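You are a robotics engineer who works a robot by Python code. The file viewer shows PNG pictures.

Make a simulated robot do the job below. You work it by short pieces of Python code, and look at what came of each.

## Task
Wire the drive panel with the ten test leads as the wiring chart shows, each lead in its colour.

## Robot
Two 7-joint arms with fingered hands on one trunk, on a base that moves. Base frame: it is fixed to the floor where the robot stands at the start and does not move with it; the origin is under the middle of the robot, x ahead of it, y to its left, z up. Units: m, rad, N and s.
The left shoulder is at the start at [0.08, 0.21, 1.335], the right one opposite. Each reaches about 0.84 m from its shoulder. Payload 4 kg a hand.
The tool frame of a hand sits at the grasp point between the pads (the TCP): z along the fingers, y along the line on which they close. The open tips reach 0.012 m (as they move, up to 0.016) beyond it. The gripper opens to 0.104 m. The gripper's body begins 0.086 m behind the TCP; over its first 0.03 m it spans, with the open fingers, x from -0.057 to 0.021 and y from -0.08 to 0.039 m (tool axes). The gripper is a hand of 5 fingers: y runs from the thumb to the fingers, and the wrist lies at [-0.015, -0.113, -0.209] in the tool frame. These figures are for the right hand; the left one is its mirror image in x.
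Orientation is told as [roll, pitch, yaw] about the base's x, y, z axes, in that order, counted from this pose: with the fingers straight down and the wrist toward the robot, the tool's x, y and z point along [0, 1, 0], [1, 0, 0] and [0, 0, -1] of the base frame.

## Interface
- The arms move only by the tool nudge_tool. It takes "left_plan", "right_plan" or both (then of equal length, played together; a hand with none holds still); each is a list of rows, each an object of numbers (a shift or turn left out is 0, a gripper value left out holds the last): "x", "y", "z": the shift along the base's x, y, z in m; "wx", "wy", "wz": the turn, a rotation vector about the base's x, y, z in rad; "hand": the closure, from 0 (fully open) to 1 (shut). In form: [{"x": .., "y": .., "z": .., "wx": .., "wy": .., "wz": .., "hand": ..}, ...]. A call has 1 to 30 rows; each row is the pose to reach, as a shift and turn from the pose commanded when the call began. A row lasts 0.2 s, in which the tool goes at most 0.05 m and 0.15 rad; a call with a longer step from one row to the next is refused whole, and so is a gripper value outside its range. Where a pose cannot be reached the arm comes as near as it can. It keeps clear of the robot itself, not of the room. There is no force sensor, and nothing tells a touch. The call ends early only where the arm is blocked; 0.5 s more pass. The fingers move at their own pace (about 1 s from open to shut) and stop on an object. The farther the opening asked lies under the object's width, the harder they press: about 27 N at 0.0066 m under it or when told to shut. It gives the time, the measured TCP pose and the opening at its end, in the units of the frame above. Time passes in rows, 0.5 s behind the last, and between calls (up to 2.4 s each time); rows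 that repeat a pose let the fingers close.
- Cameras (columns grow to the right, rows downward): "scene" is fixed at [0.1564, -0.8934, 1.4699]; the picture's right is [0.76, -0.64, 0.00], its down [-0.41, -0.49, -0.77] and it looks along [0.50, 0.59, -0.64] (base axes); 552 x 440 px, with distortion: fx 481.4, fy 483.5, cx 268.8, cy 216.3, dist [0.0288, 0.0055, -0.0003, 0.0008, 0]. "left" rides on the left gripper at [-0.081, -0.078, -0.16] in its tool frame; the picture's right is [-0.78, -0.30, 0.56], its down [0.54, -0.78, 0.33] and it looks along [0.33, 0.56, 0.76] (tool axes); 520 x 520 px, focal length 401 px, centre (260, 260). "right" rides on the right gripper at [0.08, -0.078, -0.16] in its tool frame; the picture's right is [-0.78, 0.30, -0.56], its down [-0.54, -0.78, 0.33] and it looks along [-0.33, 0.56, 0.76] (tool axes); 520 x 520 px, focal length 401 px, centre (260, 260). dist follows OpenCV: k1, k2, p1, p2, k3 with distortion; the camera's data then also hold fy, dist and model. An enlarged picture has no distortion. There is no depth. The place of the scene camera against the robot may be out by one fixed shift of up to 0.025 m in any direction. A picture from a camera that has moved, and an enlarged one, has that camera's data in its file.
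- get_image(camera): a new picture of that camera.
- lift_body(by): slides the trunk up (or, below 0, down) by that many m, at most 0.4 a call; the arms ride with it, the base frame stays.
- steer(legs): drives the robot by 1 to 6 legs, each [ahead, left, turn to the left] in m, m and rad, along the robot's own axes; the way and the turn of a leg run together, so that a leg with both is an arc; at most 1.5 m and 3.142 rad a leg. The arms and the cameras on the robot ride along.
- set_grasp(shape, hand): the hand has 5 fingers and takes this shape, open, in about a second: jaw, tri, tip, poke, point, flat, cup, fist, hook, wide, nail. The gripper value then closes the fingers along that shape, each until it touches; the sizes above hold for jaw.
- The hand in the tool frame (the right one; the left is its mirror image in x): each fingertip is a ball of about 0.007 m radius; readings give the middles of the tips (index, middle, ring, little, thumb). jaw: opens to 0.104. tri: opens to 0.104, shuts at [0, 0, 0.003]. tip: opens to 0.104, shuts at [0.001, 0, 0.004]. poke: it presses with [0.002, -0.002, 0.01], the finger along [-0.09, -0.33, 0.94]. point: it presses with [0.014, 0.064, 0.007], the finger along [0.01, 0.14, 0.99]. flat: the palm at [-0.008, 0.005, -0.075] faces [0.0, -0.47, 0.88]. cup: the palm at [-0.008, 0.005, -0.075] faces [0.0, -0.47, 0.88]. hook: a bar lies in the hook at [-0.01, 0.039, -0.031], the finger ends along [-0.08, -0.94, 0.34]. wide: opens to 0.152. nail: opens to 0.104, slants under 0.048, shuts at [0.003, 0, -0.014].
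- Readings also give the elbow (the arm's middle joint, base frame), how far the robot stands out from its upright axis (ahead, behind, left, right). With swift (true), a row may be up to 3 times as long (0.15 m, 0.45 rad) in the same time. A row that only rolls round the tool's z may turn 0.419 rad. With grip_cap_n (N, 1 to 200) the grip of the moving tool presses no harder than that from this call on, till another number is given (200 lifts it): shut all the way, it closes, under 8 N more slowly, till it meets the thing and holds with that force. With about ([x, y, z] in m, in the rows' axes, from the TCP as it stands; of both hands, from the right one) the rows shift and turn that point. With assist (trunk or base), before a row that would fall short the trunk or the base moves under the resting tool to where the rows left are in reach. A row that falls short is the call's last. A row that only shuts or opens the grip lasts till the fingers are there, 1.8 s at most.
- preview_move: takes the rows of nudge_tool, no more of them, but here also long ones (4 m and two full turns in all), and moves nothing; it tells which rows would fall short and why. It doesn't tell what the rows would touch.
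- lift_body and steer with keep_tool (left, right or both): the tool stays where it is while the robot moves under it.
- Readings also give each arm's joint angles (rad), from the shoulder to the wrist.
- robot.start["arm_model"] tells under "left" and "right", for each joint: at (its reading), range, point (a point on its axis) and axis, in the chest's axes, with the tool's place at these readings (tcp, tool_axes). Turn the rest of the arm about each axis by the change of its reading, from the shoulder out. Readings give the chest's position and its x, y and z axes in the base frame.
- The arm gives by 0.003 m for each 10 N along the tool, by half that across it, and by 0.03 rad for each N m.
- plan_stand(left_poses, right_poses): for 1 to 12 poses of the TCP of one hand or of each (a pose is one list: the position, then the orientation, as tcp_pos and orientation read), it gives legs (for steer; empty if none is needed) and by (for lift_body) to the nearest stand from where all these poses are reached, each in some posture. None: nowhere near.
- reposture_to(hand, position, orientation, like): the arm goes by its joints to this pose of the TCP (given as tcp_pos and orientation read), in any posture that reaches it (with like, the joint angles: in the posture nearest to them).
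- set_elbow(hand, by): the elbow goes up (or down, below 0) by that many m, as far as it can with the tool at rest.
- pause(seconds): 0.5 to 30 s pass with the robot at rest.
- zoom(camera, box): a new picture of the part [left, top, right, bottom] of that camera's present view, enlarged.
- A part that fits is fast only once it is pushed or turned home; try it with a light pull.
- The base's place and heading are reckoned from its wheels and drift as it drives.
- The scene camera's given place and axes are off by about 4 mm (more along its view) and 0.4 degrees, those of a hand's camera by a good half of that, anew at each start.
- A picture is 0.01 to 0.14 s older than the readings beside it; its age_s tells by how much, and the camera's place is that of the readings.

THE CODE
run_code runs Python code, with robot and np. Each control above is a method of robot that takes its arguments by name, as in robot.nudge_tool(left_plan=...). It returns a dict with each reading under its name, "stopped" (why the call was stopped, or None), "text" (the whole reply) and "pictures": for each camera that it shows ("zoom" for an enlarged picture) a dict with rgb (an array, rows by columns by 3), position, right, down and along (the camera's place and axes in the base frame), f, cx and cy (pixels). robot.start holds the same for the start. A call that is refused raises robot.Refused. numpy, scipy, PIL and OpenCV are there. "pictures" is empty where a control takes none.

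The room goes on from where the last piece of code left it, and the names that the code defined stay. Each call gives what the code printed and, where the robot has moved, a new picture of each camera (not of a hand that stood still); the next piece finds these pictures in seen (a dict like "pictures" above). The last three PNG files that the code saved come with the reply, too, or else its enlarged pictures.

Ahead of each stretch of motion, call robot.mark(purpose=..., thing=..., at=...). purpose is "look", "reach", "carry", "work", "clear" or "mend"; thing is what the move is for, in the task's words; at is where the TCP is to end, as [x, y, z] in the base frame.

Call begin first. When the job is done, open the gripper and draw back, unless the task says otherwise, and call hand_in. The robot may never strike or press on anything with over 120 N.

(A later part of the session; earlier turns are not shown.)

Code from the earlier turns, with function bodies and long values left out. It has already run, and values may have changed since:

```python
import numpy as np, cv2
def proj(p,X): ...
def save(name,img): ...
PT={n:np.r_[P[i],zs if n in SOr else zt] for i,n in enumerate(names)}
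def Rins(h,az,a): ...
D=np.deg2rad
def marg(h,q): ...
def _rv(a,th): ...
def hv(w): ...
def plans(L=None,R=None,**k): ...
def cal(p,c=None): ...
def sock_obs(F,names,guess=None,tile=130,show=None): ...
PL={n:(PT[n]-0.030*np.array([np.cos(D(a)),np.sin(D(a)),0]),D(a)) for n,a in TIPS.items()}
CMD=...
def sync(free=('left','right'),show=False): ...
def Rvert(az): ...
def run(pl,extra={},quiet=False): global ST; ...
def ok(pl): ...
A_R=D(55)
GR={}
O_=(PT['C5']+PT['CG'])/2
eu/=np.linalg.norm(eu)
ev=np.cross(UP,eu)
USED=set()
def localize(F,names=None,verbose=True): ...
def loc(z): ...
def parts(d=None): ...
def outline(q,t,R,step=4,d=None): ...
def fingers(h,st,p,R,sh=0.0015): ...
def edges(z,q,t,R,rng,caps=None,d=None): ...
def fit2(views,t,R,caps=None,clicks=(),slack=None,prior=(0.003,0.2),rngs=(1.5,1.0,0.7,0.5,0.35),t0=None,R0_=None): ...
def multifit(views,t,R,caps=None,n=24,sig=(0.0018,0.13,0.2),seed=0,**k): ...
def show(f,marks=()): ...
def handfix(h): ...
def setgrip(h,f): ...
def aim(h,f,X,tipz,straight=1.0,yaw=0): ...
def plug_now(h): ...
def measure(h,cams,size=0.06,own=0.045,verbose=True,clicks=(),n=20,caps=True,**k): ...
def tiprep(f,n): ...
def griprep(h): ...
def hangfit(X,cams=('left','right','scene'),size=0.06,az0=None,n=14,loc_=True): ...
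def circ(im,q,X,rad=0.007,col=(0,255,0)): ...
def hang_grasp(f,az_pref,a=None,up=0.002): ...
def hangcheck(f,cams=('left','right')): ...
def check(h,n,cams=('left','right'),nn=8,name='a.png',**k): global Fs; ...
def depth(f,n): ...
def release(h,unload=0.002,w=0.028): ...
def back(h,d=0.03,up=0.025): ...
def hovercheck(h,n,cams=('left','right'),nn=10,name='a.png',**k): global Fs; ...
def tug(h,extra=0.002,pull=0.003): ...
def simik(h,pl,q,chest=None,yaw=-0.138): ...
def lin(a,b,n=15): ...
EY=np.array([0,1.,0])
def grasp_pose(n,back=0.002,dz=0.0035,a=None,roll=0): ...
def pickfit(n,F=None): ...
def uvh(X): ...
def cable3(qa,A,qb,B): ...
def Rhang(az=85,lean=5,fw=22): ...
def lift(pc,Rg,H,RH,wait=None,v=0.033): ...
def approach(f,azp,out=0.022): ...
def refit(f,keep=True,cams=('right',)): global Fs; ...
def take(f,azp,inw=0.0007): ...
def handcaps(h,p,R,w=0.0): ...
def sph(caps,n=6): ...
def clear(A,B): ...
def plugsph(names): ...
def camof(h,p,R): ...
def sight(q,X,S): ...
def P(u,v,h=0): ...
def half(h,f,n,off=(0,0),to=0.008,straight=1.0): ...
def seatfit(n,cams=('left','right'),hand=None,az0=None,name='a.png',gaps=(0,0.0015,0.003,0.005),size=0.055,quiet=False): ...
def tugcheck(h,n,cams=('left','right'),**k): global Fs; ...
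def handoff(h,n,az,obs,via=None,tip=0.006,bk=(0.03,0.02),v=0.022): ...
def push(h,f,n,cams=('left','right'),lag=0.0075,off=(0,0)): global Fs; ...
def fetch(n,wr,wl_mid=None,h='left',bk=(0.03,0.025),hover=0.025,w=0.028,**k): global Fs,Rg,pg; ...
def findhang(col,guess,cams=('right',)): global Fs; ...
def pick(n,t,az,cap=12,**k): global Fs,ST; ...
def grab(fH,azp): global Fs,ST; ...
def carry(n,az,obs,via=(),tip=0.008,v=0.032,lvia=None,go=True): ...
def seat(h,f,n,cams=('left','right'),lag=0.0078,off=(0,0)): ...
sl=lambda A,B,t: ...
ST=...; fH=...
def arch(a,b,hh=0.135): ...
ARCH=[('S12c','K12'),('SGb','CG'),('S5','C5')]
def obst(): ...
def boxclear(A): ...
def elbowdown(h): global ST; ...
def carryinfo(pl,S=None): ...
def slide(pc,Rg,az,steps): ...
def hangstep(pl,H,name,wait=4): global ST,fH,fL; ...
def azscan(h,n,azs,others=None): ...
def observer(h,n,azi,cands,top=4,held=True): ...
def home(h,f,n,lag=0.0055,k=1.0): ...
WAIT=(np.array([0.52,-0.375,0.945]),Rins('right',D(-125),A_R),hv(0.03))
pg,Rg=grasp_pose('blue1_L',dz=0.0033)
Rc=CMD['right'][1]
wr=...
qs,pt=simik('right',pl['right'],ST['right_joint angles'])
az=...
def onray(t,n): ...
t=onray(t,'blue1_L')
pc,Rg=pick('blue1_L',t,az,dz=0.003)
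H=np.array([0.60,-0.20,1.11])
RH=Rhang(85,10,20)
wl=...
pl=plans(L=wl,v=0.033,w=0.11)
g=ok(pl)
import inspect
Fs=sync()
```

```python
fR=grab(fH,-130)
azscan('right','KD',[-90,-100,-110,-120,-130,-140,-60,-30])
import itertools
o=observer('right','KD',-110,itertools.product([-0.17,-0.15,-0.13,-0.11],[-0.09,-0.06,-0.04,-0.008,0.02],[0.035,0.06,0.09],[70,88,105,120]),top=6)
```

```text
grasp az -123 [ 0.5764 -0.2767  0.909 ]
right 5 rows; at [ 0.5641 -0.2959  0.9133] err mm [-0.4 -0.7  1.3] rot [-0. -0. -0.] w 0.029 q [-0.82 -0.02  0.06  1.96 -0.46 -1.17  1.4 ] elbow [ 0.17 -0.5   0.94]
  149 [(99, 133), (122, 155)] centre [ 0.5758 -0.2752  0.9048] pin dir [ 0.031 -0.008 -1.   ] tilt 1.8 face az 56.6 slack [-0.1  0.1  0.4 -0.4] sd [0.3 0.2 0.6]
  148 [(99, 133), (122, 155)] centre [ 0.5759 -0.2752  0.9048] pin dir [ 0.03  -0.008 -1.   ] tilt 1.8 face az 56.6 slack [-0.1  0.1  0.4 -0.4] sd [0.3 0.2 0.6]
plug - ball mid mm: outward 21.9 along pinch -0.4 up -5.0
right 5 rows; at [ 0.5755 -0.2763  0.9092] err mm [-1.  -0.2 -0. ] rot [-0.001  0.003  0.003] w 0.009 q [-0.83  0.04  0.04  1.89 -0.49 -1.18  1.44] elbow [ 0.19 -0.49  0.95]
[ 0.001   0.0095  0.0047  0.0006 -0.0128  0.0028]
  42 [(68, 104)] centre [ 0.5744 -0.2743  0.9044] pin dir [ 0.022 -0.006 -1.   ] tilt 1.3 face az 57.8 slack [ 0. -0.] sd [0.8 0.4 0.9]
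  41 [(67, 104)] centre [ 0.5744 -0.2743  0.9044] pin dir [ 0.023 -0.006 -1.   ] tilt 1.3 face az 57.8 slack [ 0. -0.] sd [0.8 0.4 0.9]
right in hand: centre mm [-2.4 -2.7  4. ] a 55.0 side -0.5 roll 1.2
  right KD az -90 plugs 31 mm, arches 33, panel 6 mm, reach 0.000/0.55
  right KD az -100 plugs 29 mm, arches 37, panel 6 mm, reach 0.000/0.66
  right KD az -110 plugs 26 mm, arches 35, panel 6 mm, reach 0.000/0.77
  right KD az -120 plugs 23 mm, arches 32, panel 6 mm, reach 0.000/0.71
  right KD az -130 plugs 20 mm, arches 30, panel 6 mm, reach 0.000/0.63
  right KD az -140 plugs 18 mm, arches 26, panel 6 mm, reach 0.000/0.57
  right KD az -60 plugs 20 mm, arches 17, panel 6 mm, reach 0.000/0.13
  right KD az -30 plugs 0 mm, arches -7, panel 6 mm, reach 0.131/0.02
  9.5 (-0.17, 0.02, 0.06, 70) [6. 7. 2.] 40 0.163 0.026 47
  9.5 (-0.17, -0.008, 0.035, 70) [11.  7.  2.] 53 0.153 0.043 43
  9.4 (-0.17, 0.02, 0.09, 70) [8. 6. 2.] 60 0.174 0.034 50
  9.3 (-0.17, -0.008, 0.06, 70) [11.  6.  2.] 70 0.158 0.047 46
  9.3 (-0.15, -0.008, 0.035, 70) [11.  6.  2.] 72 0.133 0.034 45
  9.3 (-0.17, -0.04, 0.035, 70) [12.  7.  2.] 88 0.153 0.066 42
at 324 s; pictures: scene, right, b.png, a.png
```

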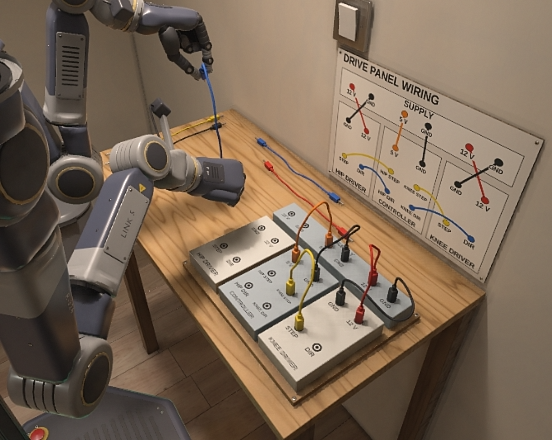

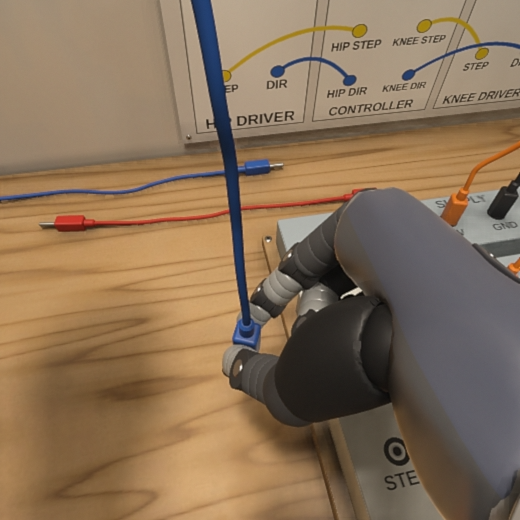

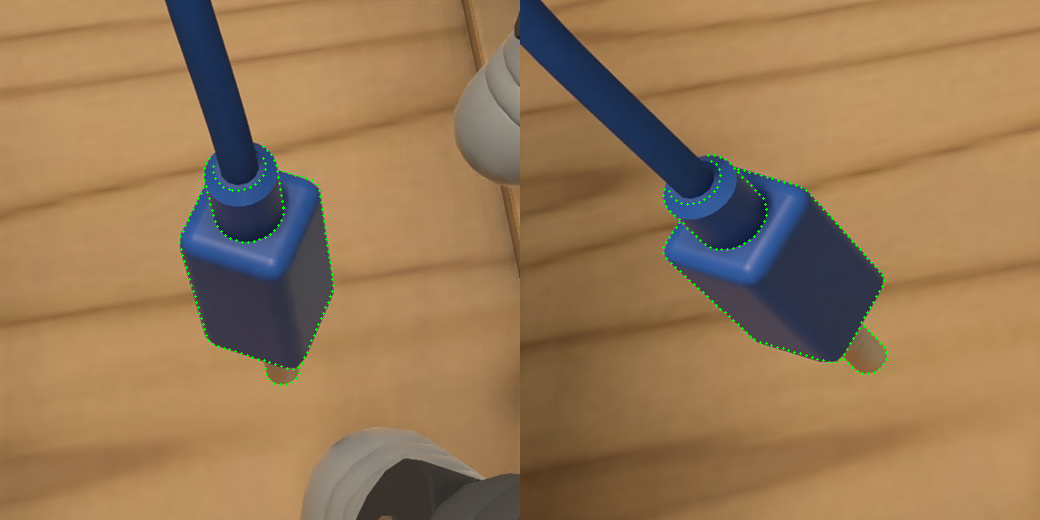

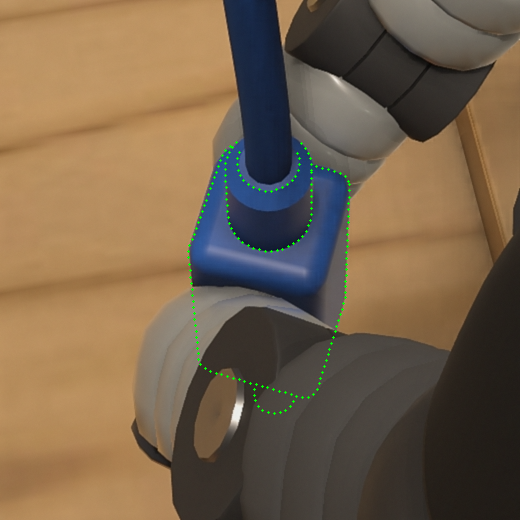

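```python
o=observer('right','KD',-112,itertools.product([-0.15,-0.14,-0.13,-0.12],[-0.05,-0.03,-0.015],[0.03,0.045],[75,85,95]),top=10)
azscan('left','CKD',[80,90,100,110,120,130,140],USED|{'KD'})
print(CMD['right'][0], (CMD['right'][0]-O_)@eu,(CMD['right'][0]-O_)@ev, (CMD['left'][0]-O_)@eu,(CMD['left'][0]-O_)@ev)
carry('KD',-112,(-0.14,-0.03,0.035,85),via=[(-0.10,-0.125,0.04,0.3),(0.02,-0.15,0.04,0.6),(0.11,-0.135,0.035,0.9)],go=False)
```

```text
9.1 (-0.15, -0.015, 0.03, 75) [10.  6.  1.] 61 0.132 0.039 45
  9.0 (-0.15, -0.03, 0.03, 75) [10.  5.  1.] 76 0.132 0.046 44
  9.0 (-0.14, -0.015, 0.03, 75) [10.  5.  1.] 71 0.123 0.03 46
  9.0 (-0.15, -0.015, 0.045, 75) [10.  5.  1.] 71 0.136 0.039 46
  8.9 (-0.15, -0.05, 0.03, 75) [10.  5.  0.] 96 0.135 0.059 43
  8.9 (-0.14, -0.03, 0.03, 75) [10.  5.  0.] 87 0.123 0.038 45
  8.9 (-0.15, -0.03, 0.045, 75) [10.  5.  0.] 86 0.135 0.046 46
  8.9 (-0.15, -0.015, 0.03, 85) [10.  5.  0.] 30 0.135 0.042 46
  8.9 (-0.14, -0.015, 0.045, 75) [9. 4. 0.] 81 0.126 0.03 48
  8.9 (-0.13, -0.015, 0.03, 75) [9. 5. 0.] 82 0.113 0.021 47
  left CKD az 80 plugs 2 mm, arches 7, panel 3 mm, reach 0.000/0.99
  left CKD az 90 plugs 8 mm, arches 13, panel 3 mm, reach 0.000/0.99
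  left CKD az 100 plugs 13 mm, arches 19, panel 3 mm, reach 0.000/1.00
  left CKD az 110 plugs 17 mm, arches 25, panel 3 mm, reach 0.000/0.82
  left CKD az 120 plugs 20 mm, arches 30, panel 3 mm, reach 0.000/0.65
  left CKD az 130 plugs 24 mm, arches 35, panel 3 mm, reach 0.000/0.51
  left CKD az 140 plugs 27 mm, arches 38, panel 3 mm, reach 0.000/0.41
[ 0.5765 -0.2761  0.9092] -0.2090449451458597 -0.03173773918952523 -0.28659847044017167 -0.0141943109698141
boots 0.146..0.201; hands 0.066; leads L 0.044 R 0.020; box L 0.035 R 0.008; wall 0.261
at 324 s; pictures: scene
```

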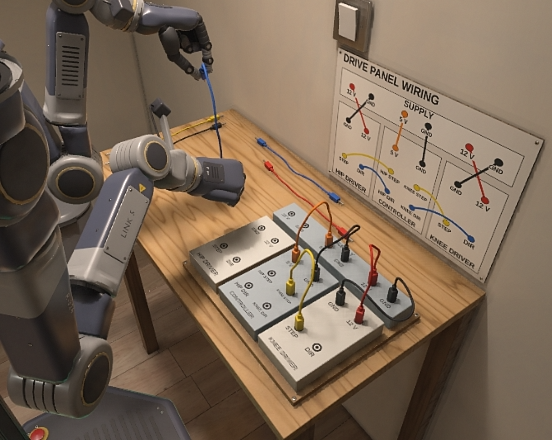

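```python
carry('KD',-112,(-0.14,-0.03,0.033,80),via=[(-0.10,-0.125,0.04,0.3),(0.02,-0.15,0.04,0.6),(0.11,-0.135,0.035,0.9)])
fR=hovercheck('right','KD',nn=16)
```

```text
boots 0.145..0.201; hands 0.066; leads L 0.041 R 0.020; box L 0.033 R 0.008; wall 0.260
left 18 rows; at [ 0.4812 -0.4677  0.9054] err mm [0.1 0.7 0. ] rot [-0.001 -0.001 -0.002] w 0.004 q [-0.8   0.02 -0.08  1.83 -0.14 -0.9   1.12] elbow [ 0.24 -0.06  0.94]
right 18 rows; at [ 0.4972 -0.615   0.8843] err mm [-1.3  1.1  0.9] rot [ 0.003 -0.003 -0.006] w 0.0085 q [-1.11 -0.9   1.18  1.87  1.27 -0.68  0.25] elbow [ 0.04 -0.67  1.07]
sockets seen {'left': 0, 'right': 1} tips [ 0.001   0.0095  0.0047  0.0012 -0.0118  0.0028]
  104 [(118, 161), (51, 101)] centre [ 0.4975 -0.6142  0.8772] pin dir [-0.01   0.047 -0.999] tilt 2.7 face az 69.9 slack [-0.   0.1  0.  -0. ] sd [0.2 0.2 0.3]
  104 [(117, 160), (52, 101)] centre [ 0.4975 -0.6142  0.8772] pin dir [-0.01   0.047 -0.999] tilt 2.8 face az 70.1 slack [-0.   0.1  0.  -0.1] sd [0.2 0.2 0.3]
tip - KD mm [1.1 1.9 6.6] tilt 2.7
right in hand: centre mm [-2.7 -2.2  5.9] a 57.1 side -2.1 roll 2.1
at 329 s; pictures: scene, right, left, a.png
```

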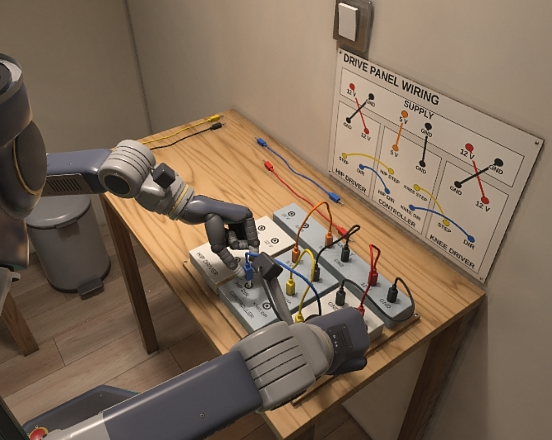

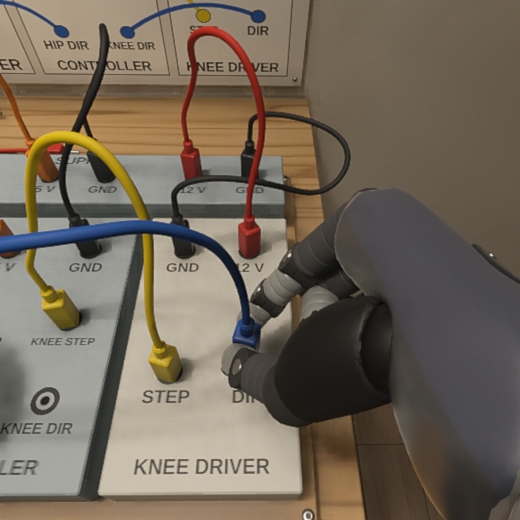

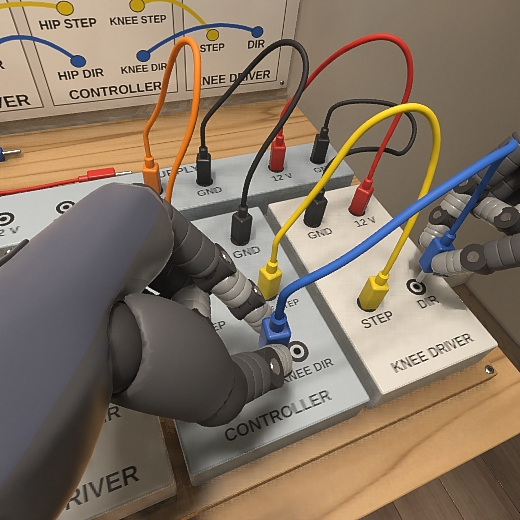

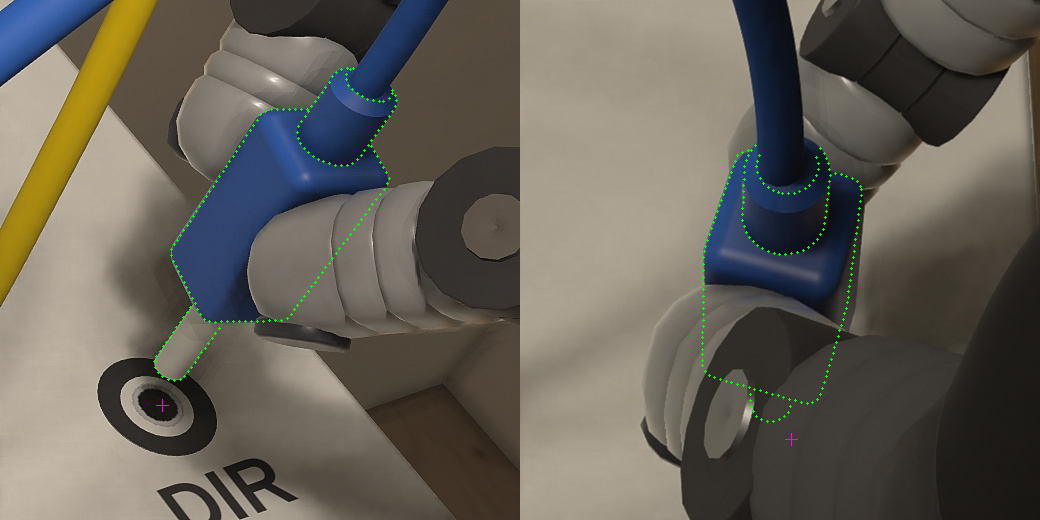

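```python
localize(Fs['left']);localize(Fs['right'])
```

```text
left no sockets
right 1 sockets; corr [ 0.8 -0.2  0.1  0.  -0.1 -0.4] rms mm 0.01
at 329 s; pictures: 2030_zoom.png, 2031_zoom.png, 2032_zoom.png
```

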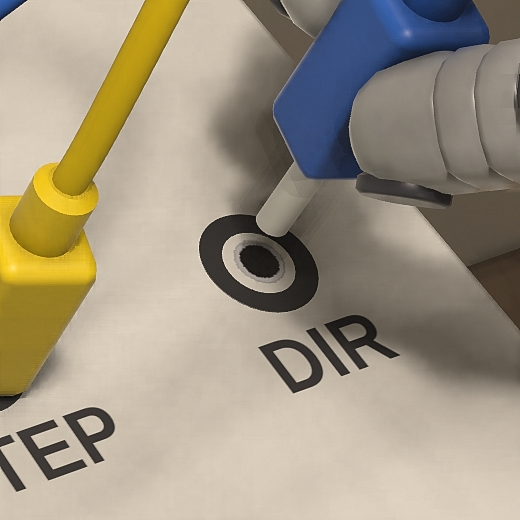

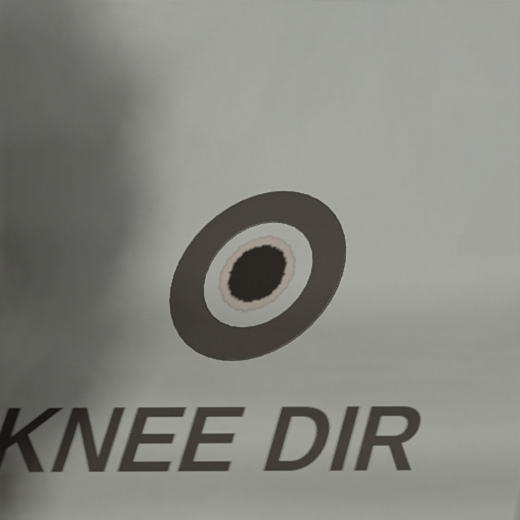

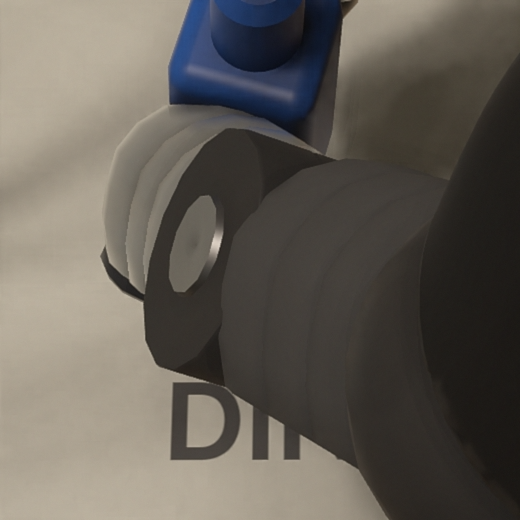

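```python
o=sock_obs(Fs['left'],['KD','CKD'])
for n,v in o.items(): print(n,v[1:],proj(cal(v[0]),PT[n]))
```

```text
KD (258.6853141179713, 262.83639828372947, 0.7493038177490234, array([0.0001, 0.0009, 0.    ])) [264.2456 261.1051]
CKD (255.30110964481221, 264.8058969022127, 0.7172982096672058, array([0.0002, 0.0009, 0.    ])) [262.8948 263.0417]
at 329 s; pictures: 2033_zoom.png, 2034_zoom.png
```

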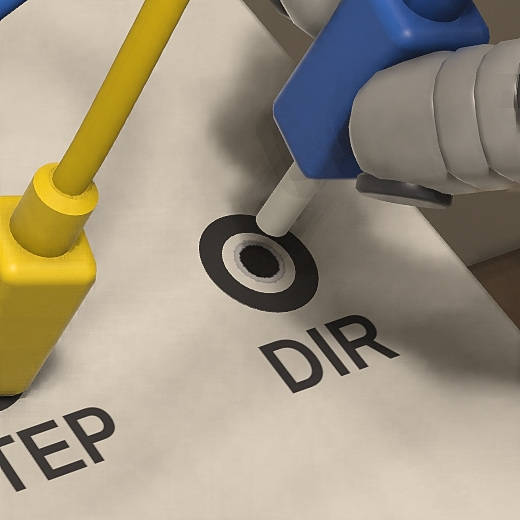

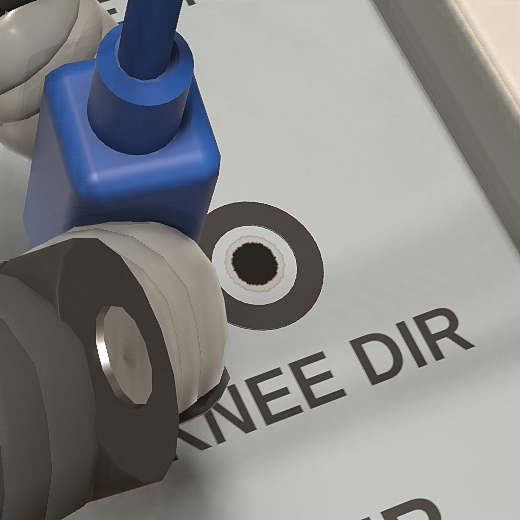

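```python
src=inspect.getsource(localize).replace("if v[3]>0.82 and np.linalg.norm(v[4])<0.004}","if (v[3]>0.82 and np.linalg.norm(v[4])<0.004) or (v[3]>0.7 and np.linalg.norm(v[4])<0.002)}")
exec(src)
fR=hovercheck('right','KD',nn=24)
```

```text
sockets seen {'left': 3, 'right': 1} tips [ 0.001   0.0095  0.0047  0.0012 -0.0118  0.0028]
  104 [(121, 159), (48, 101)] centre [ 0.4971 -0.6144  0.8779] pin dir [-0.008  0.042 -0.999] tilt 2.4 face az 68.6 slack [-0.   0.1  0.  -0.1] sd [0.2 0.2 0.3]
  103 [(120, 159), (47, 101)] centre [ 0.4971 -0.6143  0.8779] pin dir [-0.008  0.043 -0.999] tilt 2.5 face az 69.2 slack [-0.   0.1  0.  -0.1] sd [0.2 0.2 0.3]
tip - KD mm [0.7 1.6 7.3] tilt 2.4
right in hand: centre mm [-2.6 -2.5  5.1] a 56.9 side -1.9 roll 0.8
at 329 s; pictures: a.png
```

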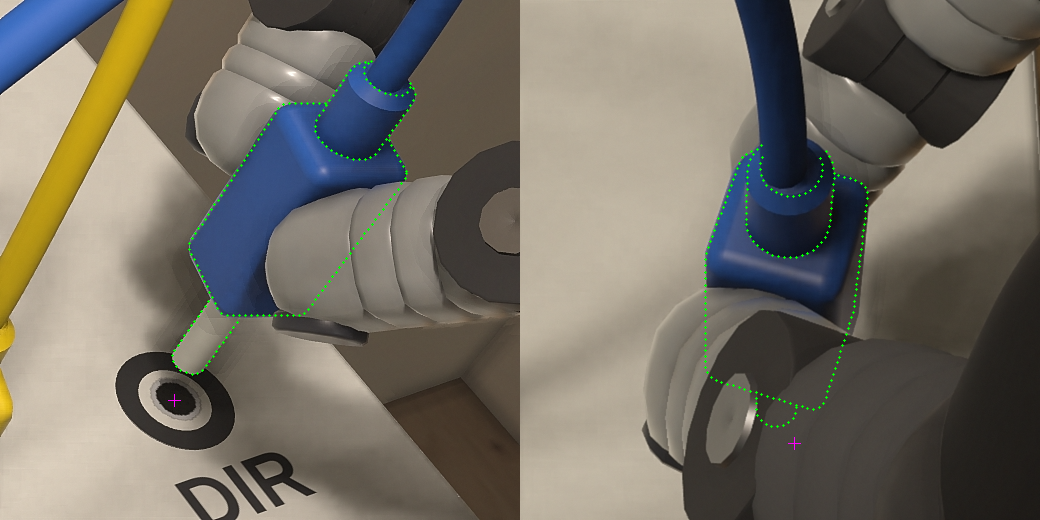

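```python
seat('right',fR,'KD')
```

```text
right 5 rows; at [ 0.4972 -0.6155  0.8713] err mm [-0.2  0.7  3.1] rot [ 0.003 -0.     0.   ] w 0.0085 q [-1.1  -0.88  1.14  1.86  1.22 -0.65  0.22] elbow [ 0.04 -0.67  1.06]
hand - cmd mm [ 0.8 -0.3  1.9] tips [ 0.0009  0.0094  0.0034  0.0021 -0.0119  0.0018]
  82 [(93, 154), (54, 104)] centre [ 0.4968 -0.6146  0.8643] pin dir [-0.031  0.012 -0.999] tilt 1.9 face az 68.0 slack [-0.  0.  0. -0.] sd [0.2 0.3 0.3]
  81 [(93, 155), (53, 104)] centre [ 0.4968 -0.6146  0.8643] pin dir [-0.03   0.014 -0.999] tilt 1.9 face az 68.0 slack [-0.  0.  0. -0.] sd [0.2 0.3 0.3]
tip - KD mm [-0.2  0.5 -6.4] tilt 1.9
right in hand: centre mm [-2.1 -2.1  5.5] a 56.8 side -3.6 roll 0.1
side mm [-0.5 -0.1 -0. ] down mm 15.8 raise 0
right 6 rows; at [ 0.4964 -0.6156  0.858 ] err mm [-0.5  0.7  5.6] rot [ 0.003 -0.009 -0.001] w 0.0086 q [-1.09 -0.87  1.11  1.82  1.23 -0.62  0.18] elbow [ 0.04 -0.67  1.06]
hand - cmd mm [ 0.9 -0.2  6. ] tips [ 0.0006  0.0087  0.004   0.0021 -0.0127  0.0028]
KD gap mm [(np.float64(0.4), 69), (np.float64(0.4), 68), (np.float64(0.4), 64)] [(73, 150), (61, 107)] slack [-0.1 -0.1 -0.1  0.1]
right 4 rows; at [ 0.4967 -0.6163  0.8605] err mm [-0.8  0.2 -1. ] rot [0.005 0.002 0.   ] w 0.0097 q [-1.09 -0.87  1.12  1.83  1.22 -0.64  0.2 ] elbow [ 0.04 -0.66  1.06]
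hand - cmd mm [ 0.   0.  -0.9] tips [ 0.0011  0.0094  0.004   0.0002 -0.0119  0.0016]
KD gap mm [(np.float64(0.6), 60), (np.float64(0.6), 57), (np.float64(0.6), 55)] [(74, 151), (52, 104)] slack [-0.1 -0.   0.3  0. ]
KD SEATED
at 333 s; pictures: scene, right, a.png
```

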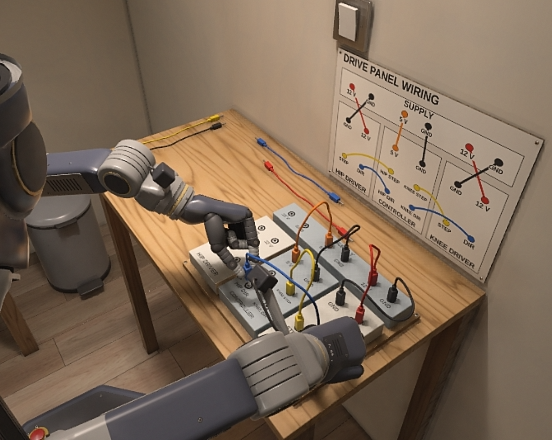

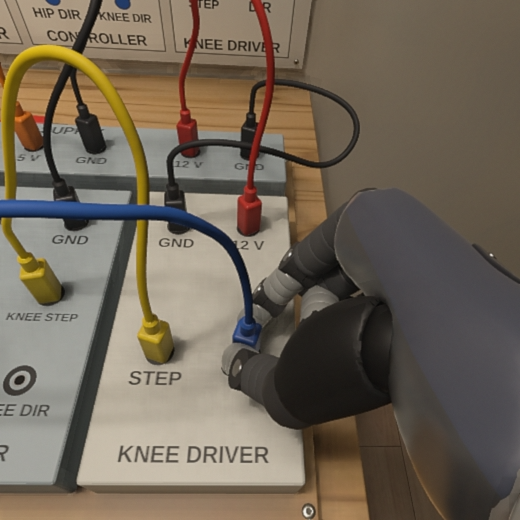

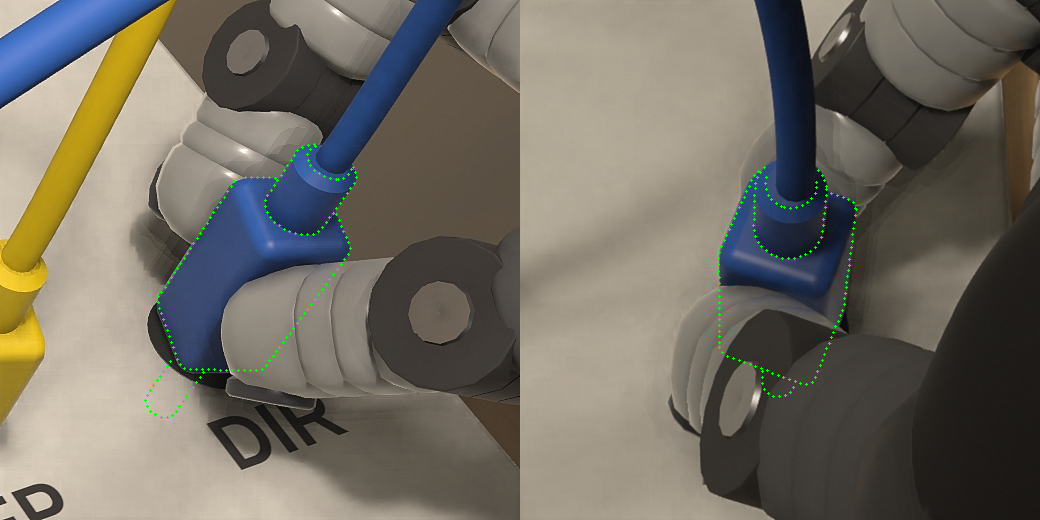

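```python
fL=measure('left',('left','right'),n=12);setgrip('left',fL);griprep('left');save('a.png',show(fL))
azscan('left','CKD',[90,100,110,120])
o=observer('left','CKD',105,itertools.product([0.11,0.13,0.15],[-0.07,-0.05,-0.03,-0.01],[0.02,0.035,0.05],[-95,-105,-115]),top=8,held=False)
```

```text
right does not see it
  53 [(81, 110)] centre [ 0.4767 -0.4727  0.9042] pin dir [ 0.006 -0.027 -1.   ] tilt 1.6 face az 77.3 slack [ 0. -0.] sd [0.8 0.6 1.1]
  53 [(80, 110)] centre [ 0.4767 -0.4727  0.9042] pin dir [ 0.007 -0.028 -1.   ] tilt 1.7 face az 77.3 slack [ 0. -0.] sd [0.8 0.6 1.1]
left in hand: centre mm [-2.9 -3.4  4. ] a 49.3 side -1.4 roll 2.7
  left CKD az 90 plugs 7 mm, arches 13, panel 2 mm, reach 0.000/0.99
  left CKD az 100 plugs 13 mm, arches 19, panel 2 mm, reach 0.000/0.97
  left CKD az 110 plugs 17 mm, arches 24, panel 2 mm, reach 0.000/0.80
  left CKD az 120 plugs 20 mm, arches 30, panel 2 mm, reach 0.000/0.64
  9.0 (0.15, -0.01, 0.05, -95) [8. 4. 1.] 27 0.14 0.044 53
  9.0 (0.15, -0.03, 0.035, -95) [8. 4. 1.] 36 0.136 0.046 50
  8.9 (0.15, -0.05, 0.02, -95) [9. 4. 0.] 45 0.136 0.056 46
  8.9 (0.15, -0.03, 0.02, -95) [9. 4. 1.] 25 0.134 0.044 48
  8.9 (0.13, -0.01, 0.02, -95) [8. 4. 1.] 34 0.114 0.016 52
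  8.8 (0.15, -0.07, 0.02, -95) [9. 4. 0.] 63 0.14 0.07 45
  8.7 (0.15, -0.05, 0.035, -95) [8. 4. 0.] 54 0.138 0.06 48
  8.7 (0.15, -0.03, 0.05, -95) [8. 4. 1.] 46 0.14 0.053 51
at 333 s; pictures: a.png
```

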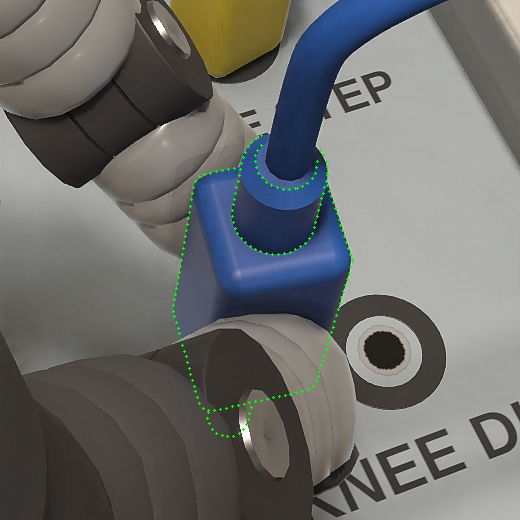

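```python
handoff('left','CKD',105,(0.14,-0.055,0.03,-102))
fL=hovercheck('left','CKD',nn=16)
```

```text
boots 0.000..0.000; hands 0.125; leads L 0.023 R 0.023; box L 0.006 R 0.033; wall 0.321
left 7 rows; at [ 0.4905 -0.4991  0.8771] err mm [-0.3  1.2 -0.7] rot [ 0.001  0.002 -0.003] w 0.004 q [-0.99  0.2  -0.2   1.57 -0.7  -1.17  1.9 ] elbow [ 0.27 -0.1   0.95]
right 7 rows; at [ 0.4216 -0.6422  0.9022] err mm [-1.2 -1.1  0.3] rot [-0.    -0.002  0.001] w 0.0302 q [-0.89 -0.9   1.3   1.85  1.59 -1.03 -0.23] elbow [ 0.   -0.63  1.06]
sockets seen {'left': 3, 'right': 1} tips [-0.0017  0.0083  0.0058 -0.0007 -0.0133  0.0037]
  114 [(65, 109), (116, 155)] centre [ 0.4893 -0.5057  0.8751] pin dir [ 0.001 -0.024 -1.   ] tilt 1.4 face az 103.2 slack [-0.1  0.   0.1  0. ] sd [0.3 0.2 0.3]
  113 [(63, 109), (117, 155)] centre [ 0.4894 -0.5057  0.8751] pin dir [ 0.001 -0.024 -1.   ] tilt 1.4 face az 103.0 slack [-0.1  0.   0.1  0. ] sd [0.2 0.2 0.3]
tip - CKD mm [ 0.6 -0.5  4.5] tilt 1.4
left in hand: centre mm [-2.3 -2.6  6. ] a 50.7 side -1.7 roll 1.7
at 337 s; pictures: scene, right, left, a.png
```

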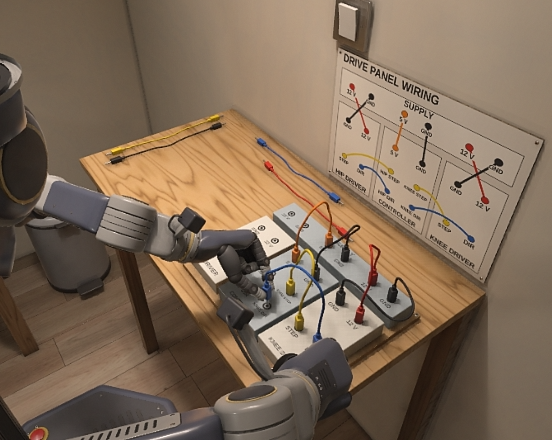

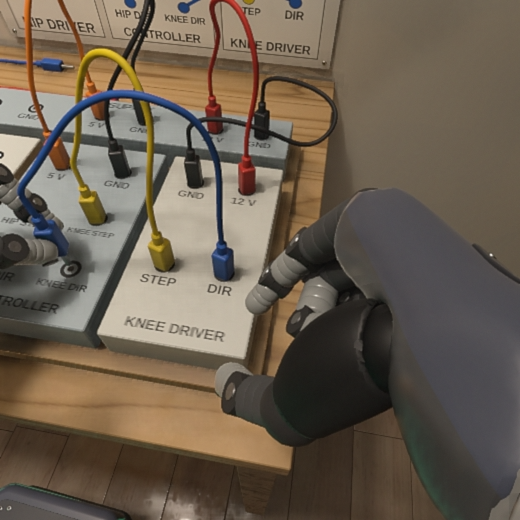

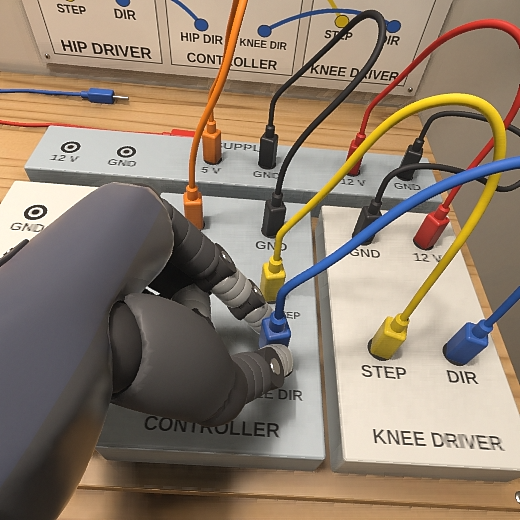

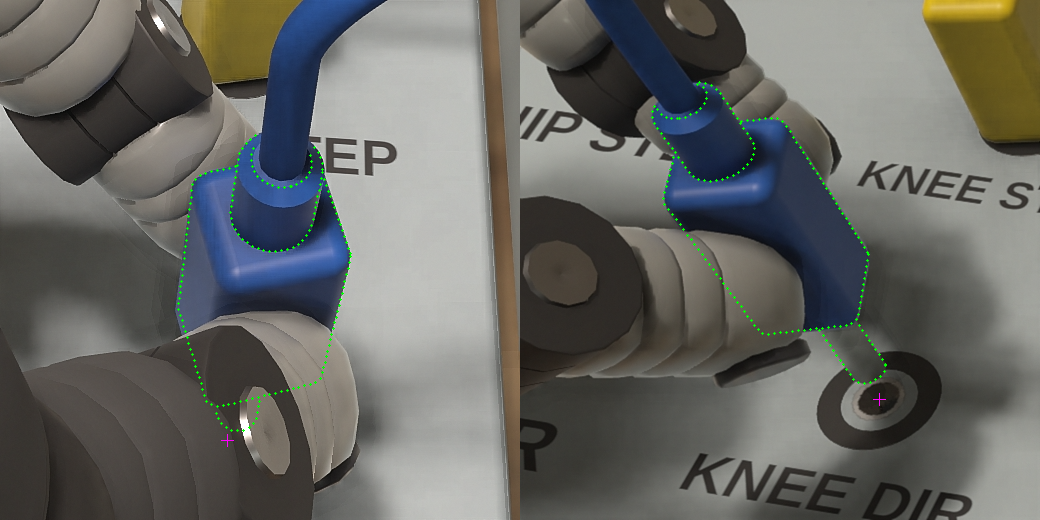

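```python
if seat('left',fL,'CKD'): ARCH.append(('CKD','KD'))
```

```text
left 5 rows; at [ 0.4911 -0.5002  0.8678] err mm [1.2 0.1 2.2] rot [-0.001 -0.001 -0.004] w 0.004 q [-0.99  0.21 -0.2   1.54 -0.71 -1.17  1.91] elbow [ 0.27 -0.11  0.95]
hand - cmd mm [ 0.2 -0.2  2.1] tips [-0.0017  0.0083  0.0058 -0.0007 -0.0133  0.0037]
  66 [(51, 111), (83, 151)] centre [ 0.4897 -0.507   0.8635] pin dir [-0.024  0.021 -0.999] tilt 1.8 face az 103.9 slack [-0.  -0.3 -0.   0.3] sd [0.3 0.2 0.3]
  64 [(47, 110), (85, 152)] centre [ 0.4896 -0.507   0.8635] pin dir [-0.032  0.018 -0.999] tilt 2.1 face az 103.2 slack [ 0.  -0.3 -0.   0.3] sd [0.3 0.2 0.3]
tip - CKD mm [ 0.3 -0.5 -7.1] tilt 1.8
left in hand: centre mm [-2.  -2.2  7.1] a 49.1 side -2.8 roll 0.9
side mm [-0.7  0.8 -0. ] down mm 14.7 raise 0
left 5 rows; at [ 0.4905 -0.5     0.8566] err mm [ 1.3 -0.4  5.7] rot [-0.007 -0.003 -0.002] w 0.0042 q [-0.99  0.2  -0.2   1.51 -0.73 -1.14  1.94] elbow [ 0.27 -0.1   0.95]
hand - cmd mm [ 0.4 -0.1  6.4] tips [-0.0023  0.0078  0.005  -0.0019 -0.0132  0.0039]
CKD gap mm [(np.float64(0.1), 36), (np.float64(2.2), 17), (np.float64(2.3), 15)] [(36, 109), (74, 147)] slack [ 0.  -0.4  0.8 -0.1]
left 4 rows; at [ 0.4898 -0.4995  0.8576] err mm [ 0.3  0.2 -2.7] rot [ 0.007  0.005 -0.003] w 0.0045 q [-0.99  0.2  -0.2   1.52 -0.71 -1.16  1.93] elbow [ 0.27 -0.1   0.94]
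hand - cmd mm [-0.2  0.4 -2.4] tips [-0.002   0.0094  0.0055 -0.0013 -0.0129  0.0025]
CKD gap mm [(np.float64(-0.0), 48), (np.float64(0.0), 45), (np.float64(0.4), 39)] [(62, 108), (56, 150)] slack [ 0.  -0.4 -0.3  0.6]
CKD SEATED
at 341 s; pictures: scene, left, a.png
```

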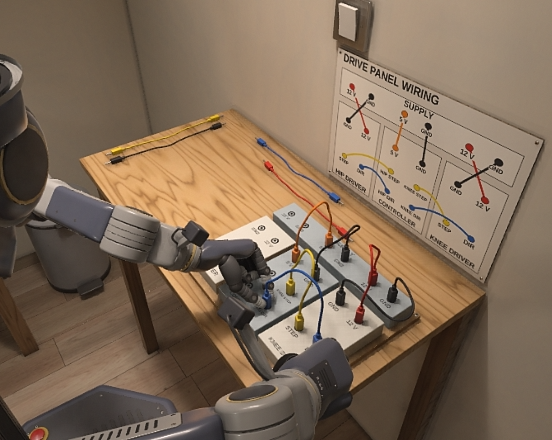

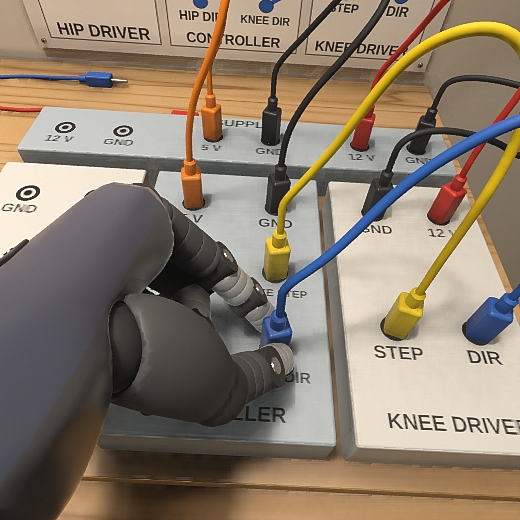

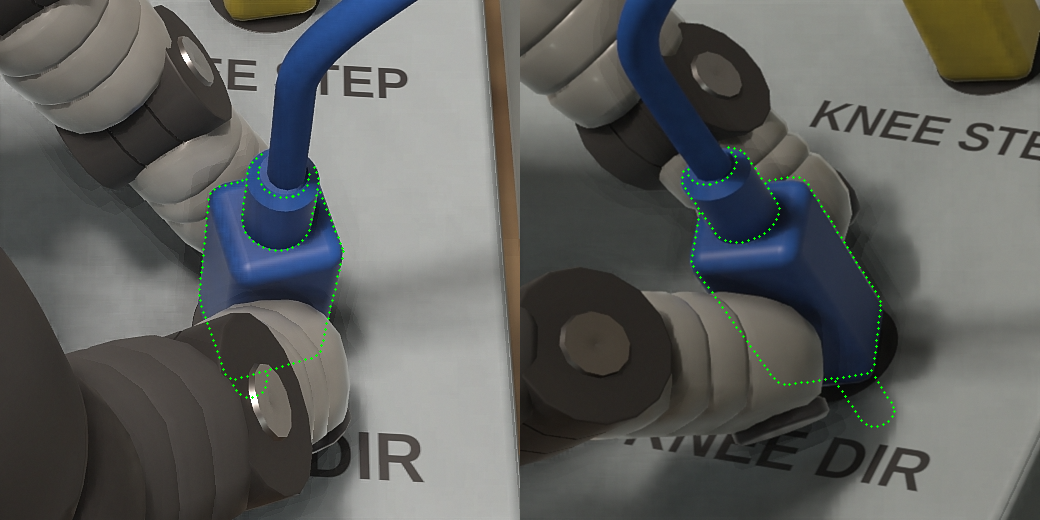

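```python
GRs=dict(GR)
GR['right']=(np.array([-0.0025,-0.0025,0.005]),Rins('right',0,D(56)).T@Rvert(0))
print(GRs['left'])
azscan('right','HG',[-140,-155,-170,-185,-200])
azscan('right','SGa',[-140,-155,-170,-185,-200])
azscan('left','SGa',[40,55,70,85,100],USED|{'HG'})
azscan('left','HG',[70,85,100,115,130],USED|{'SGa'})
print('red')
azscan('right','H12',[-155,-170,-185,-200],USED|{'HG','SGa'})
azscan('left','S12a',[40,55,70,85,100],USED|{'HG','SGa','H12'})
print('yel')
U2=USED|{'HG','SGa','H12','S12a'}
azscan('right','CHS',[-155,-170,-185,-200,-215],U2)
azscan('left','HS',[85,100,115,130],U2|{'CHS'})
print('blue')
U3=U2|{'HS','CHS'}
azscan('right','CHD',[-155,-170,-185,-200,-215],U3)
azscan('left','HD',[115,130,145,160,175],U3|{'CHD'})
GR.update(GRs)
```

```text
(array([-0.002 , -0.0022,  0.0071]), array([[ 0.6537, -0.0198,  0.7565],
       [-0.048 , -0.9987,  0.0153],
       [ 0.7552, -0.0463, -0.6538]]))
  right HG az -140 plugs 37 mm, arches 29, panel 7 mm, reach 0.000/0.82
  right HG az -155 plugs 46 mm, arches 42, panel 7 mm, reach 0.000/0.62
  right HG az -170 plugs 53 mm, arches 51, panel 7 mm, reach 0.000/0.49
  right HG az -185 plugs 60 mm, arches 57, panel 7 mm, reach 0.000/0.35
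  right HG az -200 plugs 65 mm, arches 66, panel 7 mm, reach 0.000/0.19
  right SGa az -140 plugs 4 mm, arches -13, panel 7 mm, reach 0.000/0.98
  right SGa az -155 plugs 7 mm, arches -9, panel 7 mm, reach 0.000/0.84
  right SGa az -170 plugs 10 mm, arches 5, panel 7 mm, reach 0.000/0.73
  right SGa az -185 plugs 23 mm, arches 17, panel 7 mm, reach 0.000/0.63
  right SGa az -200 plugs 28 mm, arches 30, panel 7 mm, reach 0.000/0.59
  left SGa az 40 plugs 45 mm, arches 52, panel 5 mm, reach 0.000/0.69
  left SGa az 55 plugs 39 mm, arches 57, panel 5 mm, reach 0.000/0.91
  left SGa az 70 plugs 25 mm, arches 62, panel 5 mm, reach 0.000/1.05
  left SGa az 85 plugs 14 mm, arches 66, panel 5 mm, reach 0.000/1.18
  left SGa az 100 plugs 11 mm, arches 62, panel 5 mm, reach 0.000/1.12
  left HG az 70 plugs 48 mm, arches 98, panel 5 mm, reach 0.000/0.96
  left HG az 85 plugs 56 mm, arches 103, panel 5 mm, reach 0.000/0.88
  left HG az 100 plugs 61 mm, arches 99, panel 5 mm, reach 0.000/0.83
  left HG az 115 plugs 66 mm, arches 94, panel 5 mm, reach 0.000/0.85
  left HG az 130 plugs 71 mm, arches 89, panel 5 mm, reach 0.000/0.83
red
  right H12 az -155 plugs 6 mm, arches 3, panel 7 mm, reach 0.000/0.68
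  right H12 az -170 plugs 8 mm, arches 9, panel 7 mm, reach 0.000/0.53
  right H12 az -185 plugs 2 mm, arches 17, panel 7 mm, reach 0.000/0.38
  right H12 az -200 plugs -1 mm, arches 25, panel 7 mm, reach 0.000/0.22
  left S12a az 40 plugs 22 mm, arches 92, panel 5 mm, reach 0.000/0.75
  left S12a az 55 plugs 27 mm, arches 98, panel 5 mm, reach 0.000/0.82
  left S12a az 70 plugs 32 mm, arches 103, panel 5 mm, reach 0.000/0.95
  left S12a az 85 plugs 29 mm, arches 108, panel 5 mm, reach 0.000/1.13
  left S12a az 100 plugs 17 mm, arches 103, panel 5 mm, reach 0.000/1.04
yel
  right CHS az -155 plugs -8 mm, arches -16, panel 7 mm, reach 0.000/0.60
  right CHS az -170 plugs -1 mm, arches -6, panel 7 mm, reach 0.000/0.69
  right CHS az -185 plugs 8 mm, arches 1, panel 7 mm, reach 0.000/0.62
  right CHS az -200 plugs 15 mm, arches 11, panel 7 mm, reach 0.000/0.50
  right CHS az -215 plugs 21 mm, arches 18, panel 7 mm, reach 0.000/0.30
  left HS az 85 plugs 40 mm, arches 118, panel 5 mm, reach 0.000/0.66
  left HS az 100 plugs 47 mm, arches 123, panel 5 mm, reach 0.000/0.64
  left HS az 115 plugs 55 mm, arches 129, panel 5 mm, reach 0.000/0.69
  left HS az 130 plugs 60 mm, arches 129, panel 5 mm, reach 0.000/0.79
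blue
  right CHD az -155 plugs -1 mm, arches -7, panel 7 mm, reach 0.000/0.50
  right CHD az -170 plugs 3 mm, arches 1, panel 7 mm, reach 0.000/0.59
  right CHD az -185 plugs 9 mm, arches 9, panel 7 mm, reach 0.000/0.57
  right CHD az -200 plugs 15 mm, arches 17, panel 7 mm, reach 0.000/0.50
  right CHD az -215 plugs 22 mm, arches 26, panel 7 mm, reach 0.000/0.40
  left HD az 115 plugs -8 mm, arches 94, panel 5 mm, reach 0.000/0.79
  left HD az 130 plugs -7 mm, arches 95, panel 5 mm, reach 0.000/0.57
  left HD az 145 plugs -7 mm, arches 85, panel 5 mm, reach 0.000/0.34
  left HD az 160 plugs -3 mm, arches 70, panel 5 mm, reach 0.000/0.21
  left HD az 175 plugs 4 mm, arches 56, panel 5 mm, reach 0.000/0.23
at 341 s; pictures: none, as the robot has not moved
```

```python
GR['right']=(np.array([-0.0025,-0.0025,0.005]),Rins('right',0,D(56)).T@Rvert(0))
azscan('left','HD',[175,185,195,205,215,230],U3|{'CHD'})
for a in (56,62,68):
    GR['left']=(GRs['left'][0],Rins('left',0,D(a)).T@Rvert(0)); print('a',a)
    azscan('left','HD',[130,150,170,185],U3|{'CHD'})
GR.update(GRs)
```

```text
left HD az 175 plugs 4 mm, arches 56, panel 5 mm, reach 0.000/0.23
  left HD az 185 plugs 5 mm, arches 44, panel 5 mm, reach 0.000/0.14
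  left HD az 195 plugs -4 mm, arches 24, panel 5 mm, reach 0.022/0.02
  left HD az 205 plugs -7 mm, arches 3, panel 5 mm, reach 0.087/0.02
  left HD az 215 plugs -2 mm, arches -19, panel 5 mm, reach 0.152/0.02
  left HD az 230 plugs 4 mm, arches -41, panel 5 mm, reach 0.226/0.02
a 56
  left HD az 130 plugs -6 mm, arches 93, panel 6 mm, reach 0.000/0.49
  left HD az 150 plugs -7 mm, arches 77, panel 6 mm, reach 0.000/0.26
  left HD az 170 plugs 0 mm, arches 60, panel 6 mm, reach 0.000/0.22
  left HD az 185 plugs 7 mm, arches 41, panel 6 mm, reach 0.000/0.23
a 62
  left HD az 130 plugs -9 mm, arches 91, panel 6 mm, reach 0.000/0.41
  left HD az 150 plugs -8 mm, arches 74, panel 6 mm, reach 0.000/0.24
  left HD az 170 plugs -0 mm, arches 58, panel 6 mm, reach 0.000/0.23
  left HD az 185 plugs 7 mm, arches 36, panel 6 mm, reach 0.000/0.26
a 68
  left HD az 130 plugs -5 mm, arches 87, panel 7 mm, reach 0.000/0.34
  left HD az 150 plugs -4 mm, arches 71, panel 7 mm, reach 0.000/0.22
  left HD az 170 plugs -0 mm, arches 54, panel 7 mm, reach 0.000/0.18
  left HD az 185 plugs 6 mm, arches 32, panel 7 mm, reach 0.000/0.30
at 341 s; pictures: none, as the robot has not moved
```

```python
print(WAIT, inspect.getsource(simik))
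PL['blkF_F']=(np.array([0.796,0.079,0.805]),D(-5))
pg,Rg=grasp_pose('blkF_F',dz=0.003)
GR['left']=None; GR['right']=None
R0l=CMD['left'][1]; R0r=CMD['right'][1]
wl=[(np.array([0.50,-0.38,0.94]),sl(R0l,Rg,0.12),None),(np.array([0.62,-0.15,0.97]),sl(R0l,Rg,0.5),None),(np.array([0.76,0.05,0.885]),sl(R0l,Rg,0.93),None)]
RW=WAIT[1] if isinstance(WAIT,tuple) else Rins('right',D(-125),A_R); pW=WAIT[0] if isinstance(WAIT,tuple) else WAIT
wr=[(np.array([0.45,-0.62,0.99]),_rv(EY,-D(6))@sl(R0r,RW,0.2),None),(np.array([0.485,-0.52,1.02]),_rv(EY,-D(10))@sl(R0r,RW,0.55),None),(np.array([0.51,-0.42,0.99]),_rv(EY,-D(5))@sl(R0r,RW,0.85),None),(pW,RW,None)]
pl=plans(L=[back('left')]+wl+[(pg+[0,0,0.025],Rg,hv(0.026),0.025)],R=wr,v=0.042,w=0.13); carryinfo(pl); print(len(pl['left']),ok(pl))
simik('left',pl['left'],ST['left_joint angles']); simik('right',pl['right'],ST['right_joint angles'])
GR.update(GRs)
```

```text
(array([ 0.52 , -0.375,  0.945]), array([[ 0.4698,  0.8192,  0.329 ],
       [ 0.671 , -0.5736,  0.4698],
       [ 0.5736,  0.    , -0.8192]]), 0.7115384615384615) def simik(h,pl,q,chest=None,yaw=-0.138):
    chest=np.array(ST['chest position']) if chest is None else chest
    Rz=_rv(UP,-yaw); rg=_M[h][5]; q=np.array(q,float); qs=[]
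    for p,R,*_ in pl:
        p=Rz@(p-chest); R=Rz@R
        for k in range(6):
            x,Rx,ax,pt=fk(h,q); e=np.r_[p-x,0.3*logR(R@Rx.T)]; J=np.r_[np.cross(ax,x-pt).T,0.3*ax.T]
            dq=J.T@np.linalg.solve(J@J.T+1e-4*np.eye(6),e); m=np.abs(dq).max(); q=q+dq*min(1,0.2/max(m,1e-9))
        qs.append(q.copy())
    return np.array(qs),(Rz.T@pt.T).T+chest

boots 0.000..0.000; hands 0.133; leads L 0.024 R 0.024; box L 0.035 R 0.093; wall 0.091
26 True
at 341 s; pictures: scene
```

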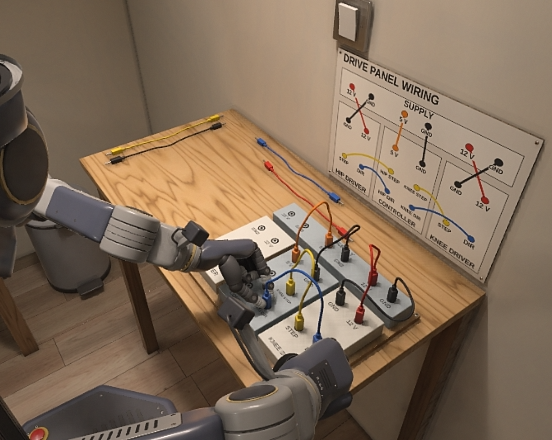

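```python
for h in ('left','right'):
    qs,pt=simik(h,pl[h]+([(pg,Rg)] if h=='left' else []),ST[h+'_joint angles']); print(h,np.round(qs[::5],2),np.round(qs[-1],2),'min margin',min(marg(h,q) for q in qs)); print(np.round(pt,3))
print(boxclear(sph(handcaps('left',pg,Rg,0.007))))
pl2={'left':pl['left']+[(pg,Rg,hv(0.026))]}; print(ok(pl2))
```

```text
left [[-0.99  0.2  -0.2   1.52 -0.72 -1.16  1.93]
 [-0.89 -0.03 -0.14  1.99 -0.62 -1.2   1.42]
 [-0.67 -0.24  0.45  2.25  0.23 -0.98  0.08]
 [-0.34  0.25  0.96  1.91  0.77 -1.52 -1.33]
 [ 0.23  0.62  0.8   1.23  0.64 -1.69 -2.35]
 [ 0.5   0.81  0.68  0.65  0.55 -1.51 -2.88]] [ 0.54  0.82  0.67  0.54  0.55 -1.45 -2.95] min margin 0.0502054496436779
[[ 0.246 -0.07   1.314]
 [ 0.246 -0.07   1.244]
 [ 0.306 -0.044  1.183]
 [ 0.442 -0.     1.028]
 [ 0.507  0.072  1.016]
 [ 0.651  0.204  0.956]
 [ 0.69   0.158  0.92 ]]
right [[-0.91 -0.9   1.31  1.85  1.59 -1.03 -0.21]
 [-0.93 -0.95  1.42  2.04  1.58 -1.01  0.02]
 [-0.94 -0.9   1.34  2.26  1.28 -0.9   0.39]
 [-0.99 -0.64  1.08  2.44  0.61 -1.01  0.84]
 [-1.09 -0.38  0.7   2.4  -0.01 -1.19  1.16]
 [-1.17 -0.25  0.55  2.25 -0.26 -1.26  1.35]] [-1.17 -0.25  0.55  2.25 -0.26 -1.26  1.35] min margin 0.1151270141867391
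[[ 0.188 -0.486  1.314]
 [ 0.188 -0.486  1.245]
 [ 0.176 -0.506  1.157]
 [ 0.132 -0.56   0.958]
 [ 0.196 -0.516  1.018]
 [ 0.351 -0.418  1.108]
 [ 0.404 -0.416  1.062]]
(np.float64(0.36714084597847507), np.float64(0.009942365392267005), np.float64(0.09047948226482525))
True
at 341 s; pictures: scene
```

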